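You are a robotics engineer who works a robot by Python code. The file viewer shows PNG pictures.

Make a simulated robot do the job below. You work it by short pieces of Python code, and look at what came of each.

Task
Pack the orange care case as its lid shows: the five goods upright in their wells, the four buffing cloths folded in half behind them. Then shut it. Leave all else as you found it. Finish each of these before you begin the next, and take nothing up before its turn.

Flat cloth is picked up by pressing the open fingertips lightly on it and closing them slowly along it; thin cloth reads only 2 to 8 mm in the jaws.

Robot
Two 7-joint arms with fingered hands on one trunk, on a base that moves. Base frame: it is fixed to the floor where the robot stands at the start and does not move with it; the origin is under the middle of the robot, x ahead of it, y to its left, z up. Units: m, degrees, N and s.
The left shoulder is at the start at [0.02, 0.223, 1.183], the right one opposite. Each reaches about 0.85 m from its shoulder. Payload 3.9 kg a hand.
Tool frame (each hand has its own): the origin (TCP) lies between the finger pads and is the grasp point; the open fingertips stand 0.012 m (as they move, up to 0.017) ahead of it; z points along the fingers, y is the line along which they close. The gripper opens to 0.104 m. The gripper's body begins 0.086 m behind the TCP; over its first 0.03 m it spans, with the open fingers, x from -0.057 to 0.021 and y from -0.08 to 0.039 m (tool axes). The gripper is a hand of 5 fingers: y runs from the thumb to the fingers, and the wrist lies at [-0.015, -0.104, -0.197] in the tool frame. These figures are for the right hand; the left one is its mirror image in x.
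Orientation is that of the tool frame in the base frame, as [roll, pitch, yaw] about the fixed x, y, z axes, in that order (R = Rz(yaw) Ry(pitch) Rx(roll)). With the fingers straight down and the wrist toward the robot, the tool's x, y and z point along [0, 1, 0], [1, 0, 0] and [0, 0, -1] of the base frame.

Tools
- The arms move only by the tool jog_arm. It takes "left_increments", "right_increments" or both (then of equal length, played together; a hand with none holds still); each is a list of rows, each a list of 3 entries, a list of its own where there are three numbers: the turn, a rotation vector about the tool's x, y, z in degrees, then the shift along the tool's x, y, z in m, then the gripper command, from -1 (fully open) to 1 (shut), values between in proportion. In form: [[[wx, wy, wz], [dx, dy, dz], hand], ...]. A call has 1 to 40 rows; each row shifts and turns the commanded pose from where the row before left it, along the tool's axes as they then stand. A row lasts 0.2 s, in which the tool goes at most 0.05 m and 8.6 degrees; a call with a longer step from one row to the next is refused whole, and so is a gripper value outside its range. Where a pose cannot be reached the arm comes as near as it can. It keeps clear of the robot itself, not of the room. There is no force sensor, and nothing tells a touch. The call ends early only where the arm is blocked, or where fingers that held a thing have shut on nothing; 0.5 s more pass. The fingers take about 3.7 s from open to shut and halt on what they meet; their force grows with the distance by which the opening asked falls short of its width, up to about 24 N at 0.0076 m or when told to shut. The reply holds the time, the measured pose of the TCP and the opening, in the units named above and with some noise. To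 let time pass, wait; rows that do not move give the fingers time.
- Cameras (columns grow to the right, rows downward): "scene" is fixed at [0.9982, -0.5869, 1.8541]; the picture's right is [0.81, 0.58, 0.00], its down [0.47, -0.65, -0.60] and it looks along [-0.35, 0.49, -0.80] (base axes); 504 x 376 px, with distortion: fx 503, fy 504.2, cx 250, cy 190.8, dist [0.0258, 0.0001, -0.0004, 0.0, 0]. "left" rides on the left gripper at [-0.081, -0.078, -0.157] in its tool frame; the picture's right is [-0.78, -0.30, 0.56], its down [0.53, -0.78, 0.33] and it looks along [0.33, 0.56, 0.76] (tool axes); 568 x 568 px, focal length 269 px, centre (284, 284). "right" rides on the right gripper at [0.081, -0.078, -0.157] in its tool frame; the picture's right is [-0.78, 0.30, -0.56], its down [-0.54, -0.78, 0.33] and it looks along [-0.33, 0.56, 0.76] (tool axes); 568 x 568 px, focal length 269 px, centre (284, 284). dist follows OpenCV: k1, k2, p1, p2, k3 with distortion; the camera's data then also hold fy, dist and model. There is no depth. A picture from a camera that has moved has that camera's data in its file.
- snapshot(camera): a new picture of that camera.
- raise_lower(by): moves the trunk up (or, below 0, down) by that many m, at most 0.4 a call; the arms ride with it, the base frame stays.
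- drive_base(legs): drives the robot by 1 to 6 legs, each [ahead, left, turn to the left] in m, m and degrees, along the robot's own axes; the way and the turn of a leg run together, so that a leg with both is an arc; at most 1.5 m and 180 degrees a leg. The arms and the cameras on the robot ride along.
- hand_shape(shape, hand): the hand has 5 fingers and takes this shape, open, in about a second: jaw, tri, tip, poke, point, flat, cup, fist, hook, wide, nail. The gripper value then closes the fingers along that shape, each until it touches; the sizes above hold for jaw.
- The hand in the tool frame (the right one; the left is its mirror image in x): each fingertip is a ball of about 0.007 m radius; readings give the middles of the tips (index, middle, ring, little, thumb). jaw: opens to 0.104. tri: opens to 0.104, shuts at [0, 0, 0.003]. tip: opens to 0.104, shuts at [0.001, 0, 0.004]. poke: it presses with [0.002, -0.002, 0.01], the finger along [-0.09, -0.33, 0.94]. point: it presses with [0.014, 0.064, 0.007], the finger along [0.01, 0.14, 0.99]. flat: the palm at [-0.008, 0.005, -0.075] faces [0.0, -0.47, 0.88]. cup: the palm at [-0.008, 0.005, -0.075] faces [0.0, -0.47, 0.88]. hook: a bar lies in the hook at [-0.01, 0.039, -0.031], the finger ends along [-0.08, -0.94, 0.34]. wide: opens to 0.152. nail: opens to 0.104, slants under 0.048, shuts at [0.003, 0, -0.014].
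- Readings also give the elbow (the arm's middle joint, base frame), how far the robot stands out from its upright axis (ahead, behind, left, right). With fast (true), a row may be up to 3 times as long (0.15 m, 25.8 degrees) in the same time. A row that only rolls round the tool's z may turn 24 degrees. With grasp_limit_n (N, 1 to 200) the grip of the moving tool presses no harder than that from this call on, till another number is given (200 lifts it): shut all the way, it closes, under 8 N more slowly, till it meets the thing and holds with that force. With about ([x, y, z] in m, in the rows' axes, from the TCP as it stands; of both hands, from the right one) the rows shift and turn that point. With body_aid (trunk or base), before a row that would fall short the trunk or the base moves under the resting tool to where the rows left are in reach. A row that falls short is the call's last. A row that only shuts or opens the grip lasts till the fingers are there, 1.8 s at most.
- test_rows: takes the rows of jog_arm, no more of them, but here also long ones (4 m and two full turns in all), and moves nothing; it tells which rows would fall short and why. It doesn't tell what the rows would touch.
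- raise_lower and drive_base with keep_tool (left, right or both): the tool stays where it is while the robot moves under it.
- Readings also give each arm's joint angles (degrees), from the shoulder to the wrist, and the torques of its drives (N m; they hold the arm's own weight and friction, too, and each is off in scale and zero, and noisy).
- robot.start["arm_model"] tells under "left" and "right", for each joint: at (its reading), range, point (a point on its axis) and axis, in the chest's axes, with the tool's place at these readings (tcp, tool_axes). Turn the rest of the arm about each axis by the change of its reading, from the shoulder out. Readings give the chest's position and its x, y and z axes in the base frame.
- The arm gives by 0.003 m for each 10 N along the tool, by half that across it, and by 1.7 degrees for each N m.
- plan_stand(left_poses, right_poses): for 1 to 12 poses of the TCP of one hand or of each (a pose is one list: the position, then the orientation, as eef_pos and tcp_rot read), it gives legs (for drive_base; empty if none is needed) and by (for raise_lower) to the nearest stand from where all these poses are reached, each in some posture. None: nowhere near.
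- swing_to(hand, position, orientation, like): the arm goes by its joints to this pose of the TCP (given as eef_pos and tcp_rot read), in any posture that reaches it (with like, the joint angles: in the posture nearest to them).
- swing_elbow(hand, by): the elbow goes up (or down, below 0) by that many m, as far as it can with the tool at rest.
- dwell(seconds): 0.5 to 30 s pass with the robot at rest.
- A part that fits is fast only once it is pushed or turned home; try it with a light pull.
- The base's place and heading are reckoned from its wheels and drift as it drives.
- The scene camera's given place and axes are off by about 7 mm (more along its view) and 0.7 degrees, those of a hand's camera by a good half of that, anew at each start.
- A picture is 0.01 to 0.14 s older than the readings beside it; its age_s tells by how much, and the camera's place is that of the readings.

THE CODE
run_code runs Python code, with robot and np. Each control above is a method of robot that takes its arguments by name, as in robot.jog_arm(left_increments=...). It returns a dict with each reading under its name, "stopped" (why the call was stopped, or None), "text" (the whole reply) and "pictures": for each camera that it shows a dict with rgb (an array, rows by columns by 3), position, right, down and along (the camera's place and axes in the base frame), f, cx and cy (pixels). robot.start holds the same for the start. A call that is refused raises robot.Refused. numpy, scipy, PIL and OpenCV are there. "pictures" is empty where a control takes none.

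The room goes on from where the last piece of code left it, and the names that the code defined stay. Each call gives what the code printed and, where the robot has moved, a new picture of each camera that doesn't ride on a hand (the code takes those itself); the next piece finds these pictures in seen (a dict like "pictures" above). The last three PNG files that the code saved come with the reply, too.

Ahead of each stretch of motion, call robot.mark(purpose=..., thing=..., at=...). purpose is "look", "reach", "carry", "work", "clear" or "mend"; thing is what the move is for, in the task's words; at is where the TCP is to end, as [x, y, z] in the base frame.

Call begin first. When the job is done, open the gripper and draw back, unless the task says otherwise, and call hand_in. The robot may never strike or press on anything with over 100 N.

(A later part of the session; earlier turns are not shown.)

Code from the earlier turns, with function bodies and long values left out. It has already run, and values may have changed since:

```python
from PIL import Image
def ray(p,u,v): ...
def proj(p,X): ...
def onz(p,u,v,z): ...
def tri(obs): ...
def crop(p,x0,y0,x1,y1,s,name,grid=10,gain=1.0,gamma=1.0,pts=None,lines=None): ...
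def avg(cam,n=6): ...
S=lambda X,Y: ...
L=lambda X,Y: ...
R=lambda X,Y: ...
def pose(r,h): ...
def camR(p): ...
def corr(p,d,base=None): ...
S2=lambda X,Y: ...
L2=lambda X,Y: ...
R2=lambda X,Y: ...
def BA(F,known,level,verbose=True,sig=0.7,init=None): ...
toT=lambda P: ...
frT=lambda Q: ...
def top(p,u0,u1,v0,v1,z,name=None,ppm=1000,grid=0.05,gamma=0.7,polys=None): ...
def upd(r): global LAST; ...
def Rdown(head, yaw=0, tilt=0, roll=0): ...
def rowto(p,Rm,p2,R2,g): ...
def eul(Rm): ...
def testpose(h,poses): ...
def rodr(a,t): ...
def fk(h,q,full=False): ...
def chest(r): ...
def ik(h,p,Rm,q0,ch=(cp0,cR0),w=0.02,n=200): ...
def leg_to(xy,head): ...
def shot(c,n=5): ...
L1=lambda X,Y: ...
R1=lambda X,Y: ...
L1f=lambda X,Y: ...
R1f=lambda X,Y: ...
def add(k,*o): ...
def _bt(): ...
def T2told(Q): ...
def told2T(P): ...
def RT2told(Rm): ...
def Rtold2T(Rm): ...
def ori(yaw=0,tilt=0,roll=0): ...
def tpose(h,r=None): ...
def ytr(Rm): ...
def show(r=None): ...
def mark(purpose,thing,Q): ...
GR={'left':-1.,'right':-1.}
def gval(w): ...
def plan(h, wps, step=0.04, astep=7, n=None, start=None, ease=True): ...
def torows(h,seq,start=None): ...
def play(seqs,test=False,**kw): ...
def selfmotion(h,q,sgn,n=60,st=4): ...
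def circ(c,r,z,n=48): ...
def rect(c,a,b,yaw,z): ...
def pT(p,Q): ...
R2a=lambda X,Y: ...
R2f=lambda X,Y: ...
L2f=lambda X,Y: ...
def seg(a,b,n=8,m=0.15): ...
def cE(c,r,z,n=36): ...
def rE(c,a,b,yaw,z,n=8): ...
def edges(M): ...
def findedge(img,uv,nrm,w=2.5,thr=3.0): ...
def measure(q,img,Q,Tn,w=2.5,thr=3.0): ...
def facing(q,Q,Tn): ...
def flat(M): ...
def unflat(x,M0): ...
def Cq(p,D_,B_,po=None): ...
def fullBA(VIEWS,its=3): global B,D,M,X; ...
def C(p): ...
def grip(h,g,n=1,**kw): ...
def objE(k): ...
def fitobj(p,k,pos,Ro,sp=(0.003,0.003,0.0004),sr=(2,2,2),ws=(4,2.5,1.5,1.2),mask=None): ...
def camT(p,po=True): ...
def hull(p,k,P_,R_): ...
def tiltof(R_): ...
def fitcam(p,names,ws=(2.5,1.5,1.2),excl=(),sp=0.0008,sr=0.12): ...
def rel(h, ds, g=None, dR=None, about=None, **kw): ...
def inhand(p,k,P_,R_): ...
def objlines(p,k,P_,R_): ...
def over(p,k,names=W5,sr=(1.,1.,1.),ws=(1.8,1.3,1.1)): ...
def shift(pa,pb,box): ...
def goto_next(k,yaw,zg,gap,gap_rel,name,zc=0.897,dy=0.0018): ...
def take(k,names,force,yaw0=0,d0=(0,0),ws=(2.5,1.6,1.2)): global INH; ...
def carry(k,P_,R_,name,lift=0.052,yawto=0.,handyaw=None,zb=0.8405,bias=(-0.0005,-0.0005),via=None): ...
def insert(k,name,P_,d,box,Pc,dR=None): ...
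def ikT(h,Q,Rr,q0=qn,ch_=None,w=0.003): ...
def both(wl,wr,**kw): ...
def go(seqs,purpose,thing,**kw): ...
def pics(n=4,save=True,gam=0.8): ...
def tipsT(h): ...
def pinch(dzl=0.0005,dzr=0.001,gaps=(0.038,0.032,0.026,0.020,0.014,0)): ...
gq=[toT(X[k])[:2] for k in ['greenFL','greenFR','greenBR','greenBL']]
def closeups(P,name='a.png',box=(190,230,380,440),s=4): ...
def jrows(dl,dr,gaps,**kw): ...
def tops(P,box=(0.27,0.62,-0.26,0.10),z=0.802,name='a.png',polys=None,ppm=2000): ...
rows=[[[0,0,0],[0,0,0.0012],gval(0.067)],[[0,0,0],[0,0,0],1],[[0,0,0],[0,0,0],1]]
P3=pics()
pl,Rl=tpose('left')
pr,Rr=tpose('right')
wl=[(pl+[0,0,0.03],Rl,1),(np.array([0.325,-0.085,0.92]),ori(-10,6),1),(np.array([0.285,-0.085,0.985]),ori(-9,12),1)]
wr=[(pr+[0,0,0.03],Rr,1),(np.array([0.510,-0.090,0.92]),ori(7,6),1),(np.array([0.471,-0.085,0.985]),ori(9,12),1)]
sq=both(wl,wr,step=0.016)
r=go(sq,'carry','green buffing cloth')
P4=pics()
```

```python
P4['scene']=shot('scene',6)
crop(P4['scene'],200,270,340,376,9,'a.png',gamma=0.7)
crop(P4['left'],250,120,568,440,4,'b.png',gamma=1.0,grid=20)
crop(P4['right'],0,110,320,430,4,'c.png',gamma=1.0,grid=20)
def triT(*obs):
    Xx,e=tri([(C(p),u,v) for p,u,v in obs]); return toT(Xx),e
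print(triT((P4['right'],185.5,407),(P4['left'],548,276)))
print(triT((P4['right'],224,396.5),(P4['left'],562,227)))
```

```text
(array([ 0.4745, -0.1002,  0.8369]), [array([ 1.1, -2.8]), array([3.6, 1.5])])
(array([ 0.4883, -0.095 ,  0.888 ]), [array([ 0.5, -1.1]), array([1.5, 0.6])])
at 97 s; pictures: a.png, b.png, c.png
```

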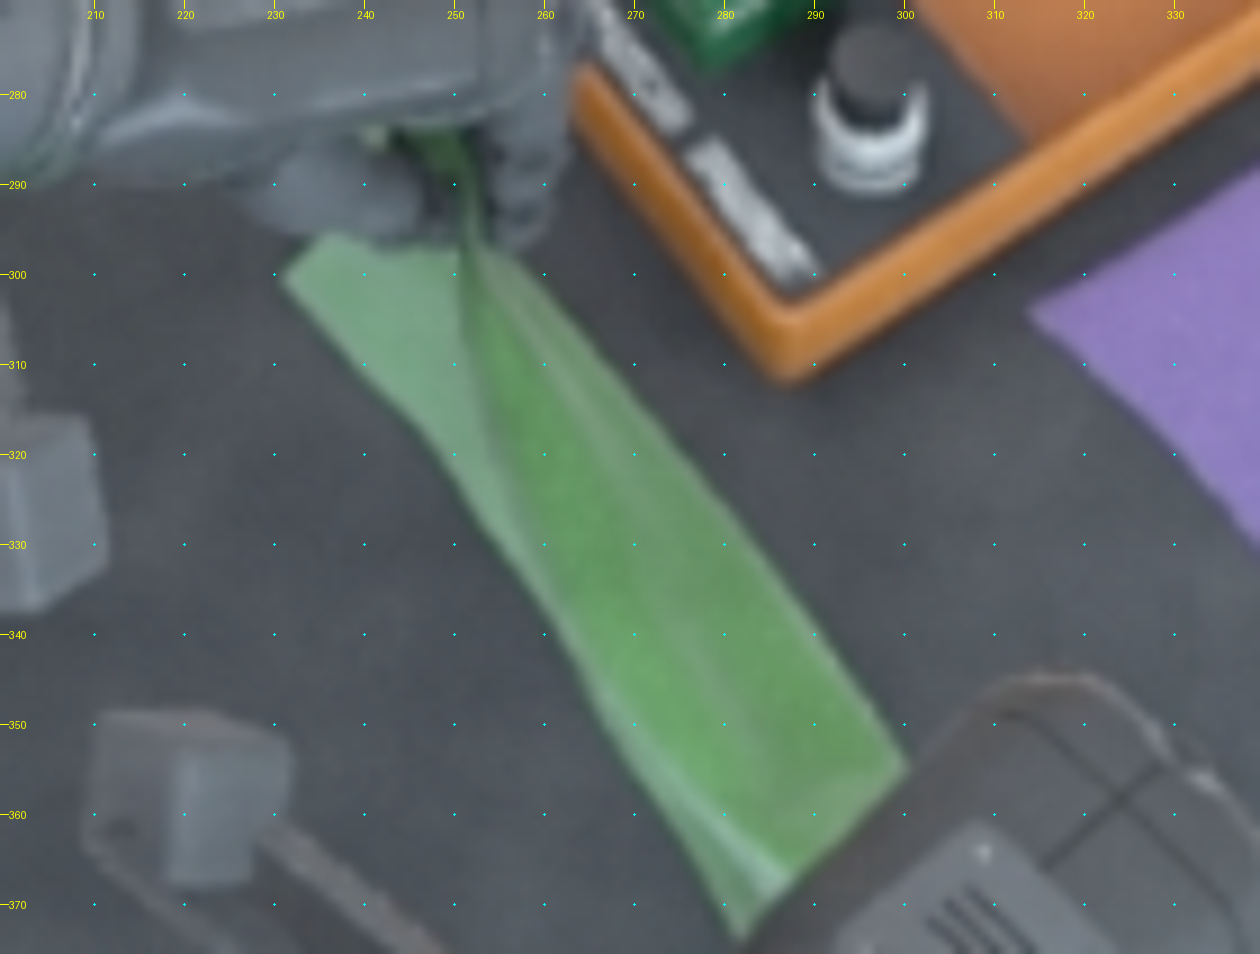

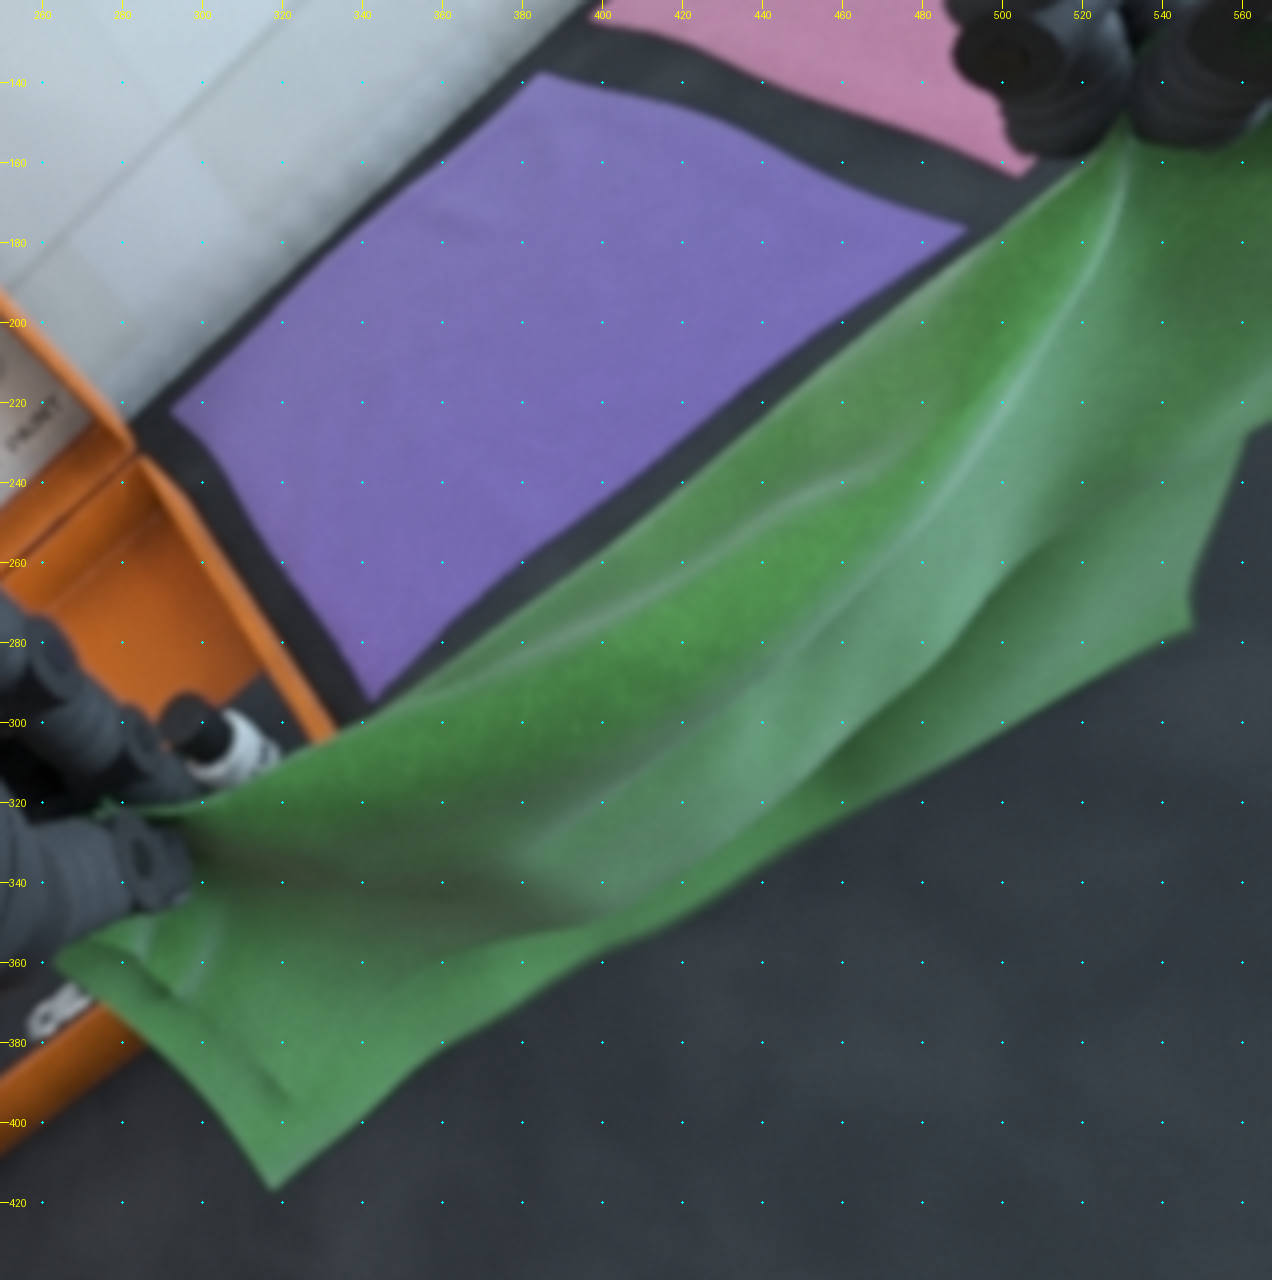

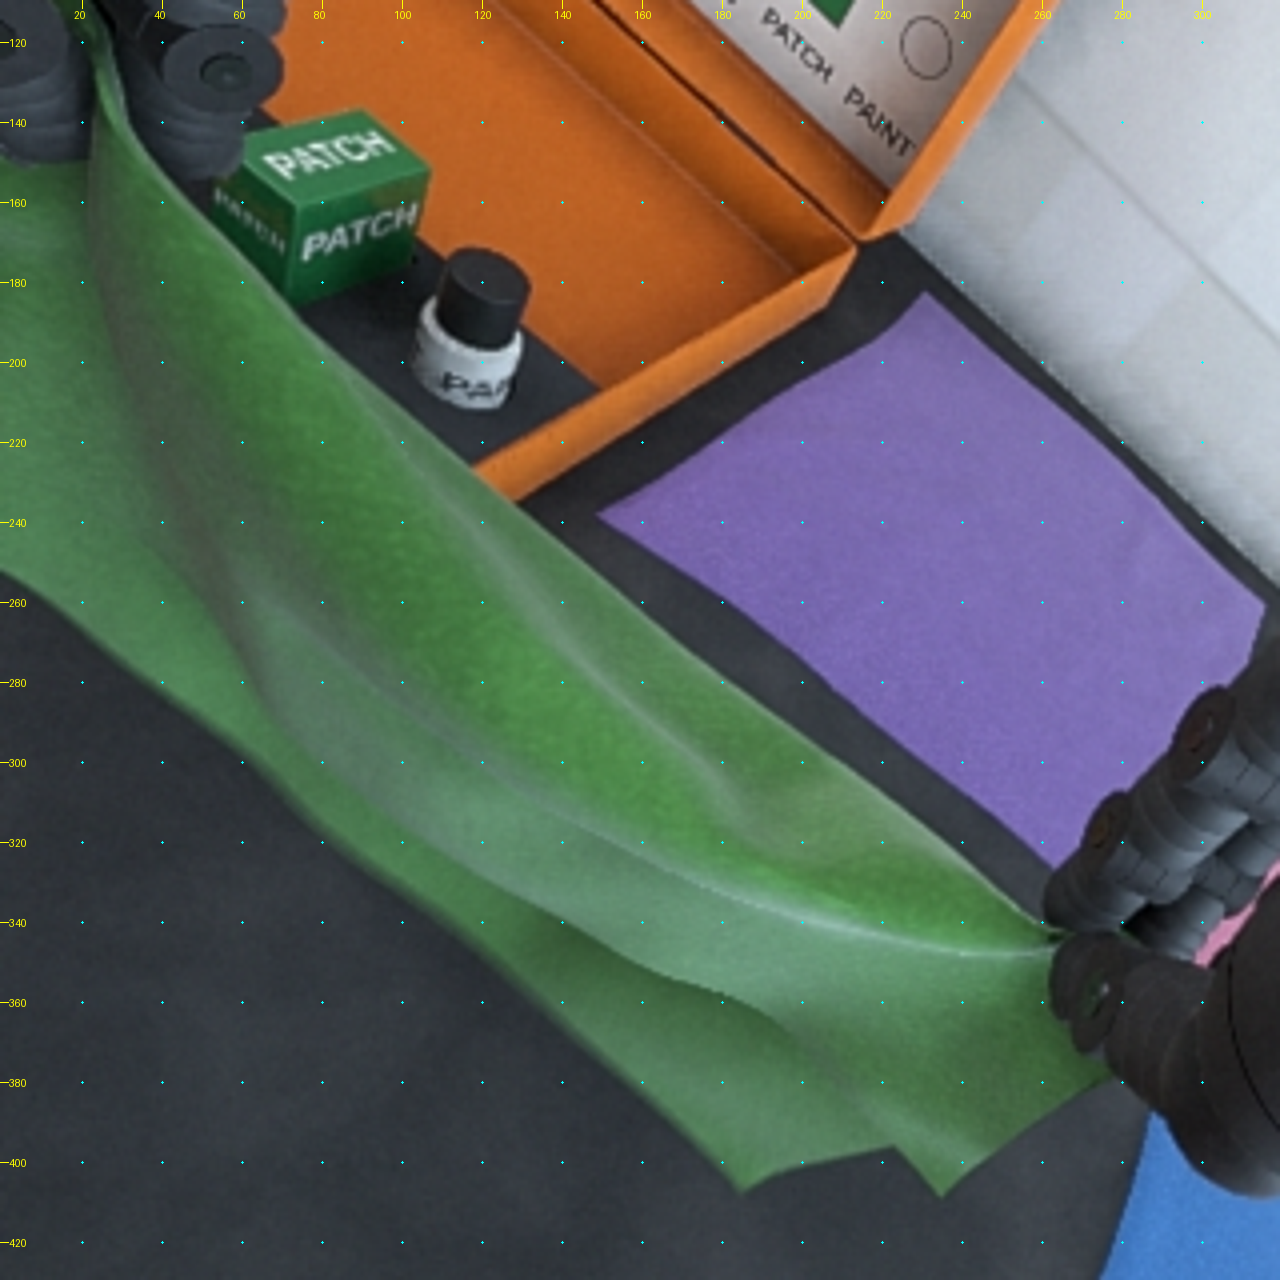

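```python
P4={c:shot(c,4) for c in ['left','right','scene']}
crop(P4['scene'],200,270,340,376,9,'a.png',gamma=0.7)
crop(P4['left'],250,120,568,440,4,'b.png',gamma=1.0,grid=20,gain=1.3)
crop(P4['right'],0,110,320,430,4,'c.png',gamma=1.0,grid=20,gain=1.3)
```

```text
at 97 s; pictures: a.png, b.png, c.png
```

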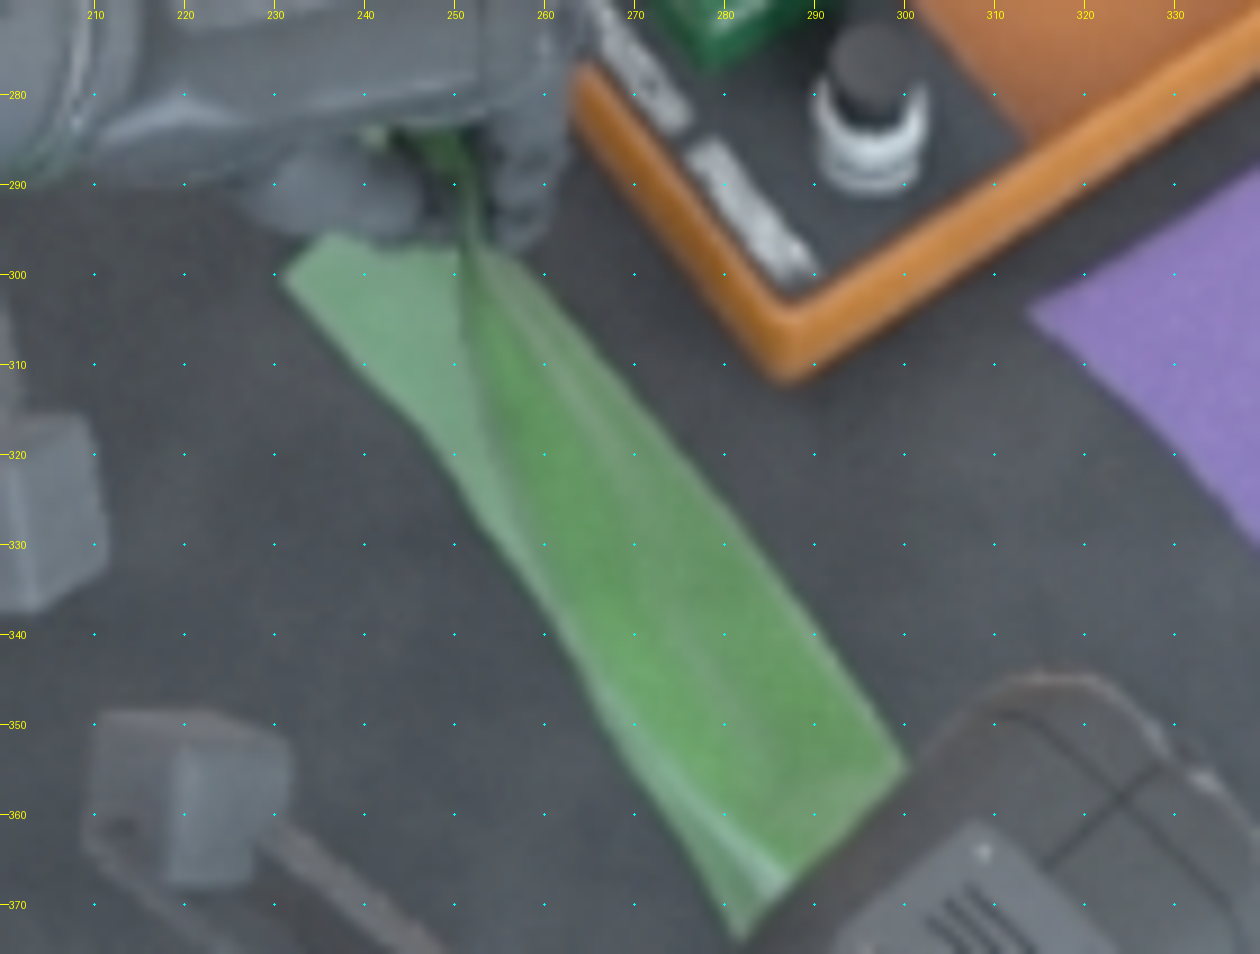

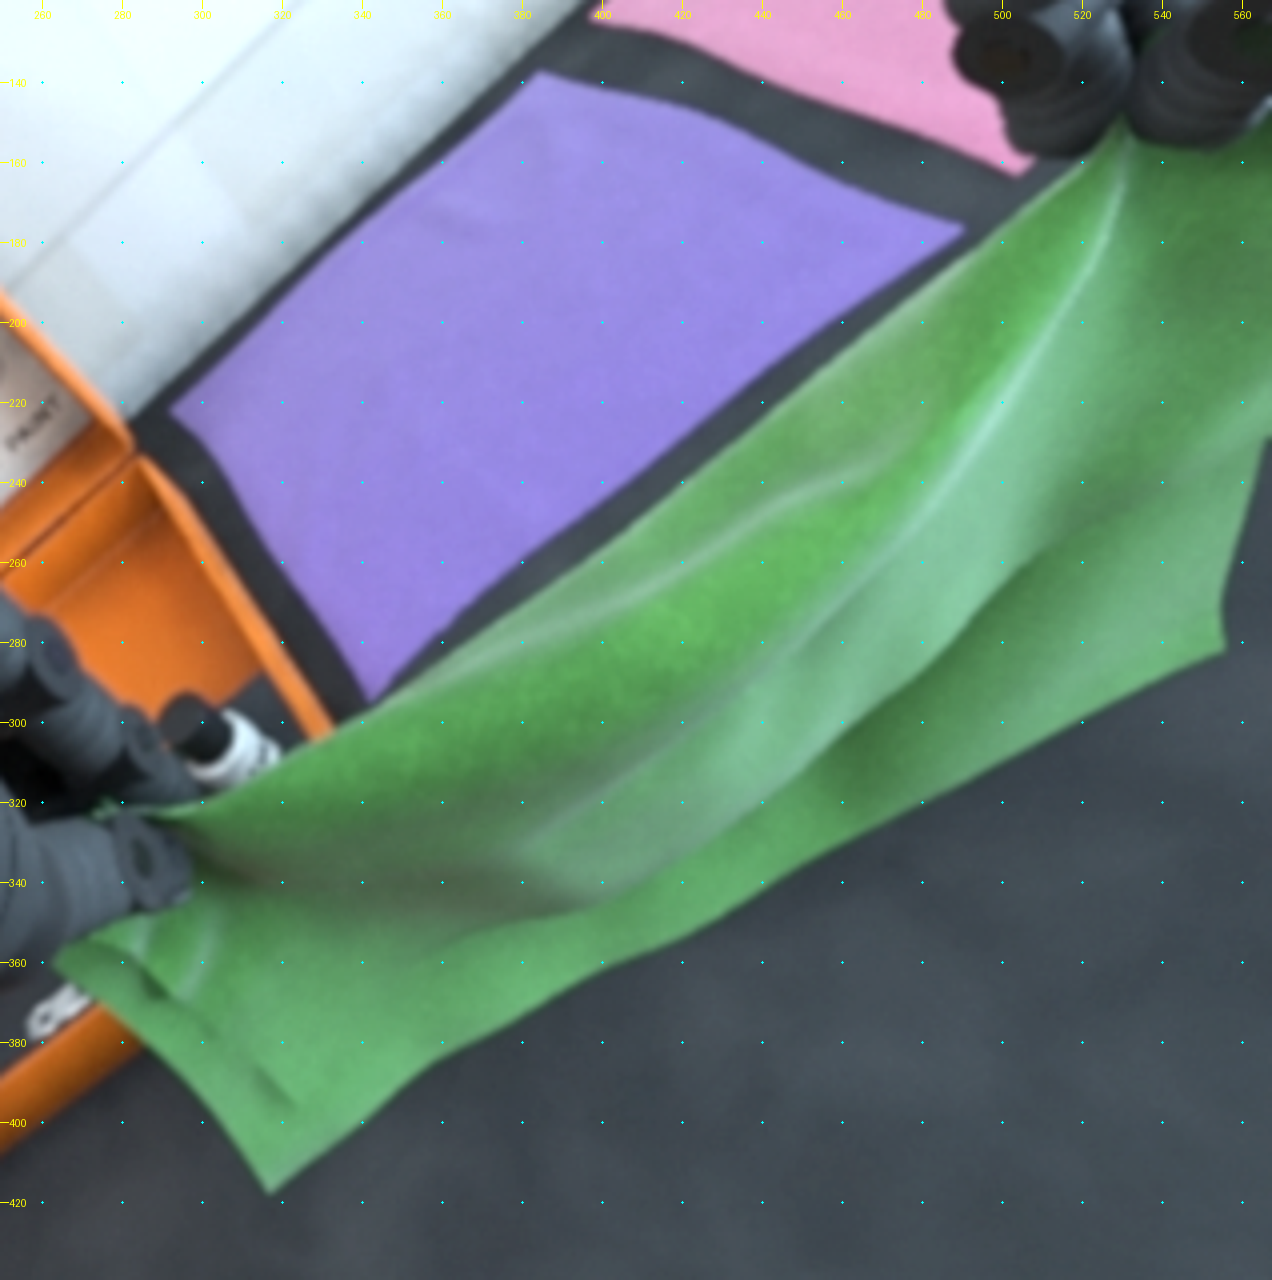

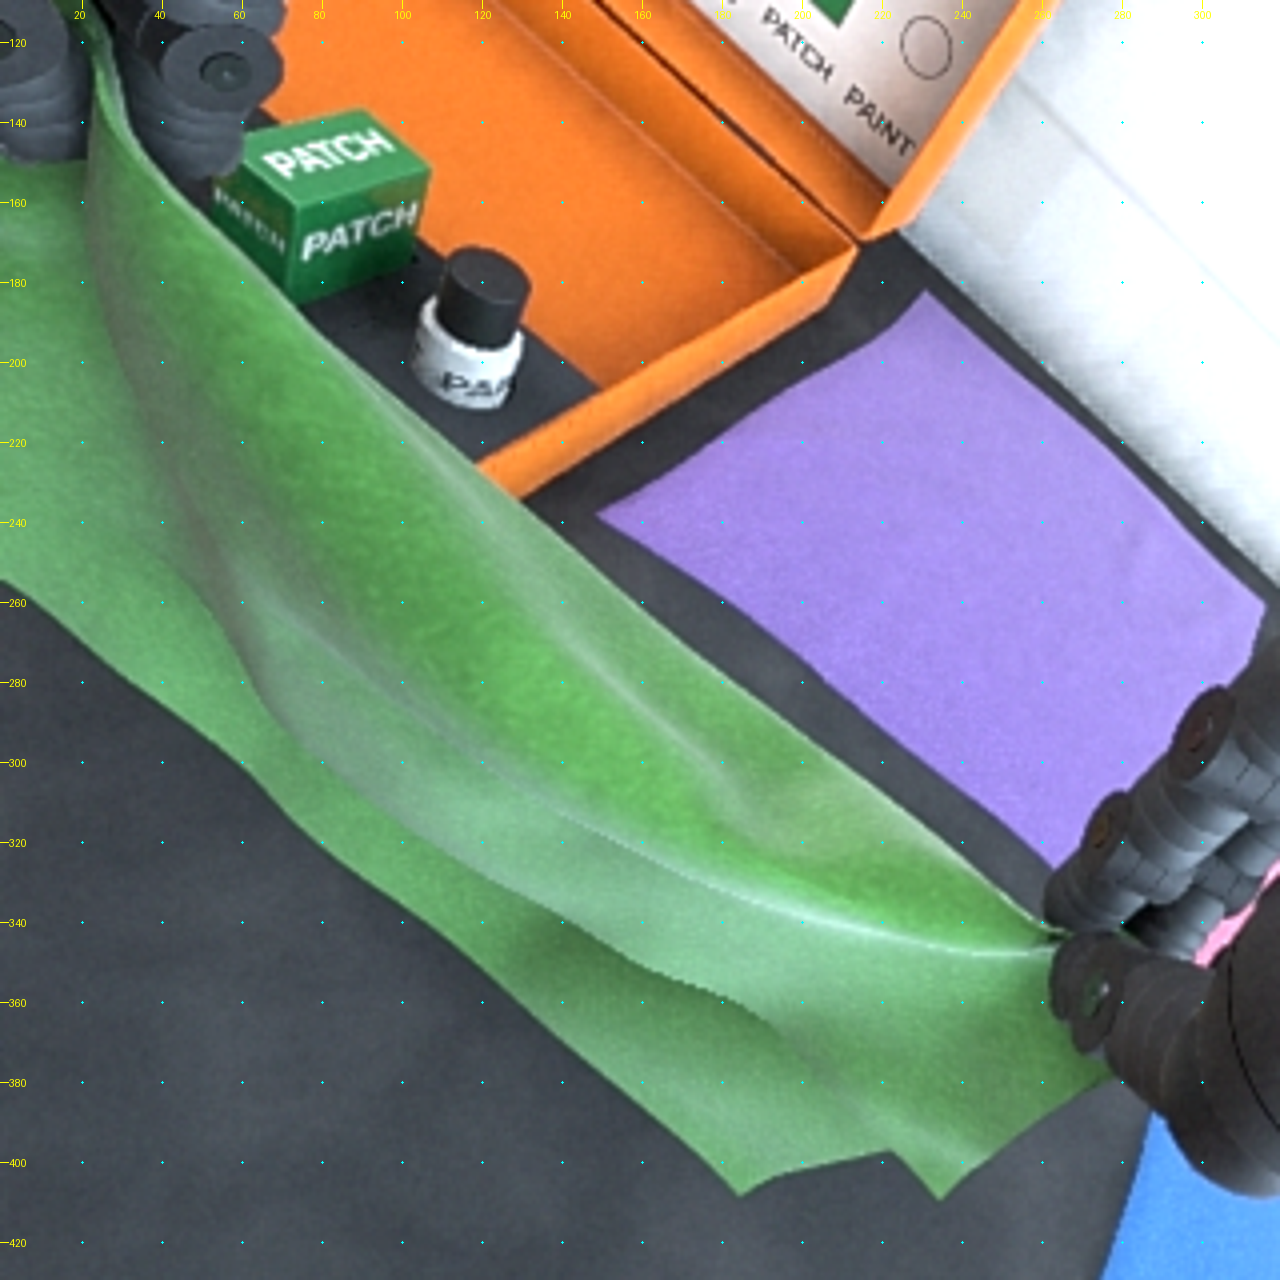

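```python
Lb=lambda X_,Y_:(P4['left'],250+X_/4-.5,120+Y_/4-.5); Rb=lambda X_,Y_:(P4['right'],X_/4-.5,110+Y_/4-.5); Sb=lambda X_,Y_:(P4['scene'],200+X_/9-.5,270+Y_/9-.5)
print('backR',triT(Lb(1226,651),Rb(740,1196)))
print('backL',triT(Lb(269,1194),Sb(280,277)))
print('frontL?',triT(Lb(53,963),Sb(333,234)))
for nm,o in [('frontR',Rb(941,1200)),('frontL',Lb(53,963)),('x',Lb(320,1120))]:
    print(nm,[toT(onz(C(o[0]),o[1],o[2],z)).round(3) for z in (0.88,0.90,0.92,0.94)])
for nm,o in [('sceneR',Sb(740,942)),('sceneR2',Sb(908,765))]:
    print(nm,[toT(onz(C(o[0]),o[1],o[2],z)).round(3) for z in (0.84,0.88,0.92,0.96)])
print(tipsT('left')[[0,1,4]],tipsT('right')[[0,1,4]])
```

```text
backR (array([ 0.4775, -0.1008,  0.8252]), [array([-0.2, -0.2]), array([-0.1,  0.2])])
backL (array([ 0.2301, -0.1003,  0.868 ]), [array([-0.2,  0.2]), array([0.1, 0.1])])
frontL? (array([ 0.2834, -0.1172,  1.0099]), [array([ 5.2, -4.7]), array([-1.7, -1.4])])
frontR [array([ 0.506, -0.097,  0.88 ]), array([ 0.498, -0.105,  0.9  ]), array([ 0.49 , -0.114,  0.92 ]), array([ 0.482, -0.122,  0.94 ])]
frontL [array([ 0.196, -0.01 ,  0.88 ]), array([ 0.209, -0.026,  0.9  ]), array([ 0.221, -0.043,  0.92 ]), array([ 0.234, -0.059,  0.94 ])]
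x [array([ 0.256, -0.098,  0.88 ]), array([ 0.264, -0.107,  0.9  ]), array([ 0.271, -0.116,  0.92 ]), array([ 0.279, -0.126,  0.94 ])]
sceneR [array([ 0.406, -0.096,  0.84 ]), array([ 0.415, -0.104,  0.88 ]), array([ 0.424, -0.112,  0.92 ]), array([ 0.433, -0.121,  0.96 ])]
sceneR2 [array([ 0.396, -0.042,  0.84 ]), array([ 0.405, -0.053,  0.88 ]), array([ 0.415, -0.063,  0.92 ]), array([ 0.425, -0.073,  0.96 ])]
[[ 0.2925 -0.0788  0.98  ]
 [ 0.2757 -0.0777  0.9808]
 [ 0.284  -0.0889  0.9795]] [[ 0.466  -0.0861  0.9808]
 [ 0.4814 -0.0837  0.98  ]
 [ 0.4749 -0.0964  0.9806]]
at 97 s; pictures: none, as the robot has not moved
```

```python
def pair(uc,v,z,tilt,g=1,half=0.0935,yaw=9,dv=0,dz=0,rot=0):
    return (np.array([uc-half,v-dv,z-dz]),ori(rot-yaw,tilt),g),(np.array([uc+half,v+dv,z+dz]),ori(rot+yaw,tilt),g)
def path2(prs,**kw): return both([p[0] for p in prs],[p[1] for p in prs],**kw)
sq=path2([pair(0.43,0.018,0.98,12)],step=0.03)
sq2=[pair(0.43,0.018,0.962,12),pair(0.43,-0.03,0.918,12),pair(0.43,-0.09,0.862,12),pair(0.43,-0.13,0.828,12),pair(0.43,-0.145,0.823,12)]
r=go(sq,'mend','green buffing cloth')
```

```text
left [0.3363 0.0177 0.9801] ytr [-8.86 11.9   0.2 ] gap 0.0 q [85.1, -7.5, -87.0, 74.0, 34.9, -79.2, 77.9]
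right [0.5238 0.0186 0.9807] ytr [ 9.04 12.    0.2 ] gap 0.0 q [84.7, 71.7, -86.3, 101.2, 65.8, -41.9, 28.9]
t 98.2 stopped None {"left joints allow a turn about the tool's z of": [110.0, -40.0], "right joints allow a turn about the tool's z of": [160.0, -170.0]}
at 98 s; pictures: scene
```

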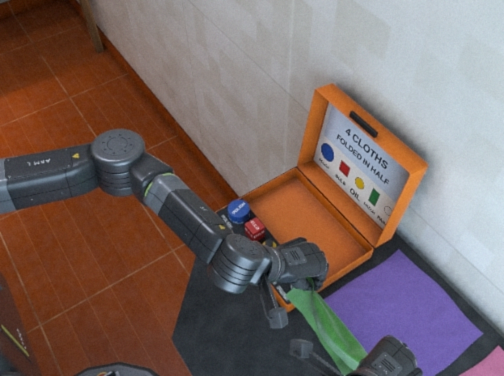

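```python
r=go(path2(sq2,step=0.017),'mend','green buffing cloth')
P5=pics(); tops(P5,box=(0.25,0.62,-0.24,0.10),name='a.png')
```

```text
left [ 0.3367 -0.1442  0.8224] ytr [-9.26 12.2  -0.5 ] gap 0.0 q [55.6, -6.9, -93.4, 92.4, 4.8, -92.8, 89.6]
right [ 0.5246 -0.1458  0.8232] ytr [ 9.04 11.9  -0.6 ] gap 0.0 q [54.8, 87.7, -92.0, 121.1, 5.6, -26.0, 77.8]
t 103.6 stopped None {"left joints allow a turn about the tool's z of": [90.0, -30.0], "right joints allow a turn about the tool's z of": [130.0, -10.0]}
at 104 s; pictures: scene, left.png, right.png, a.png
```

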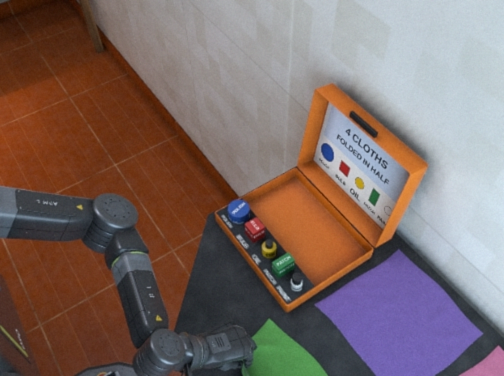

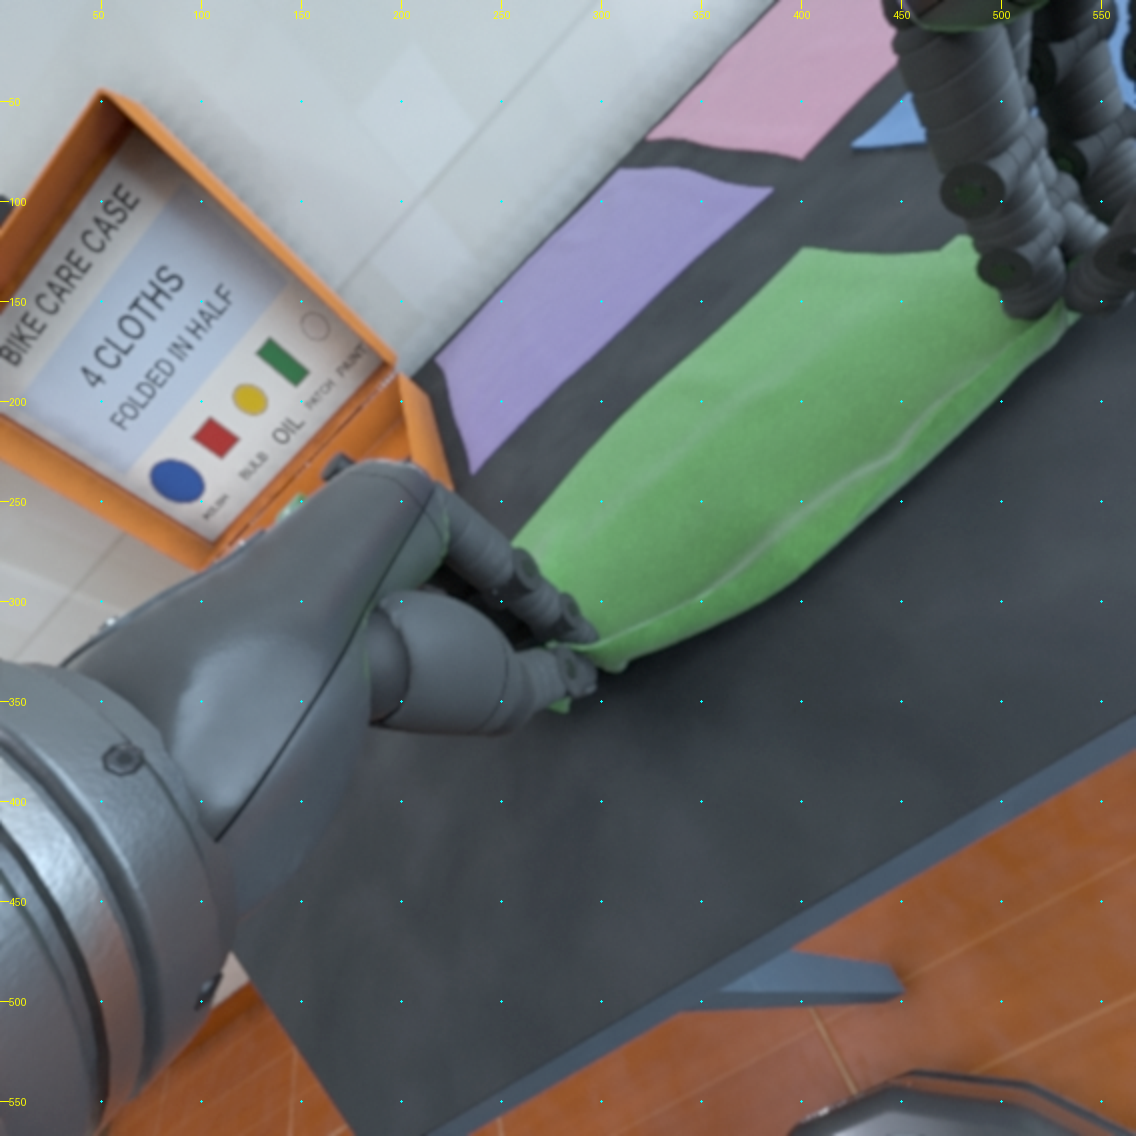

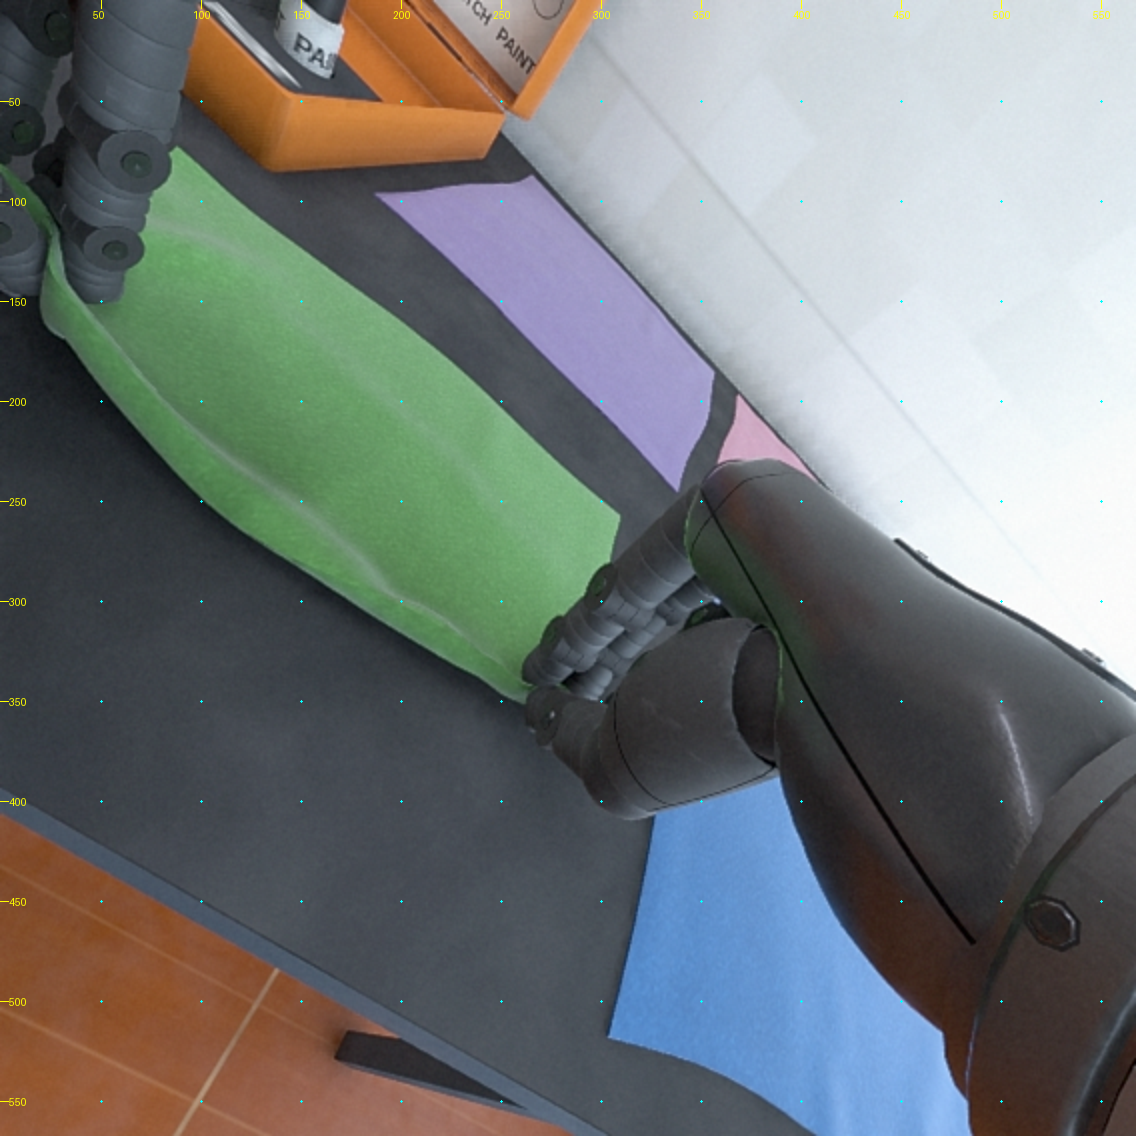

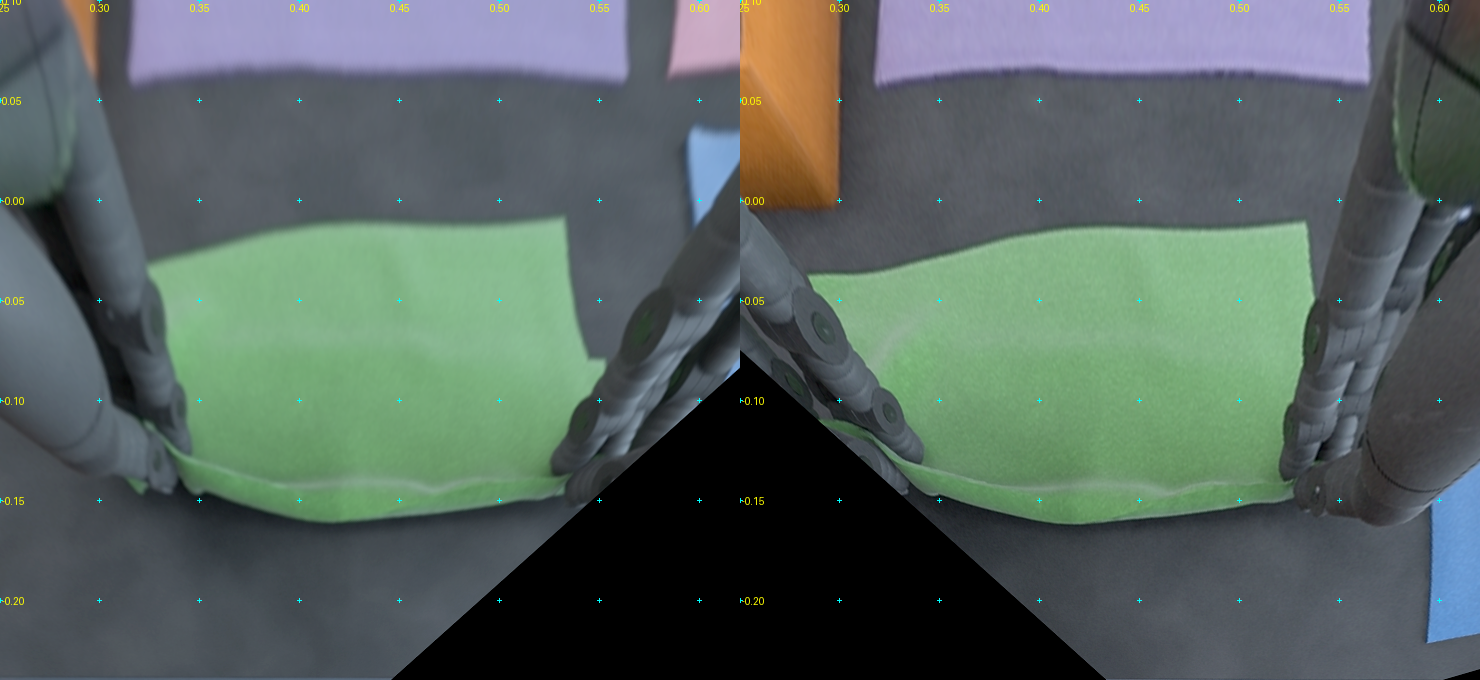

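```python
g1=gval(0.025); g=gval(0.05)
mark('mend','green buffing cloth',tpose('right')[0]+[0,0,0.005])
r=play({h:[(tpose(h)[0]+[0,0,0.001*i],tpose(h)[1],g1) for i in range(1,6)] for h in ['left','right']}); show()
P5=pics(save=False); closeups(P5,'b.png')
r=go(path2([pair(0.428,-0.14,0.865,8,gval(0.035)),pair(0.415,-0.07,0.875,2,g,half=0.105)],step=0.025),'mend','green buffing cloth')
P5=pics(save=False); tops(P5,box=(0.25,0.62,-0.24,0.10),name='a.png'); crop(P5['right'],0,0,568,568,2,'right.png',grid=50,gamma=0.8)
```

```text
left [ 0.337  -0.1439  0.8274] ytr [-9.26 12.2  -0.5 ] gap 0.0248 q [55.9, -7.0, -92.9, 92.9, 5.1, -93.3, 89.2]
right [ 0.5245 -0.1453  0.8278] ytr [ 9.04 11.9  -0.6 ] gap 0.0255 q [55.2, 88.1, -91.6, 121.5, 7.3, -26.2, 76.3]
t 106.0 stopped None {"left joints allow a turn about the tool's z of": [90.0, -30.0], "right joints allow a turn about the tool's z of": [130.0, -10.0]}
left [ 0.3092 -0.0705  0.8748] ytr [-8.96  1.9   0.2 ] gap 0.0486 q [68.5, -3.0, -85.2, 86.8, 27.9, -87.5, 79.9]
right [ 0.5208 -0.0698  0.8745] ytr [8.84 2.3  0.4 ] gap 0.049 q [67.1, 77.5, -83.0, 110.4, 56.5, -41.1, 36.0]
t 108.7 stopped None {"left joints allow a turn about the tool's z of": [140.0, -60.0], "right joints allow a turn about the tool's z of": [140.0, -180.0]}
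at 109 s; pictures: scene, b.png, a.png, right.png
```

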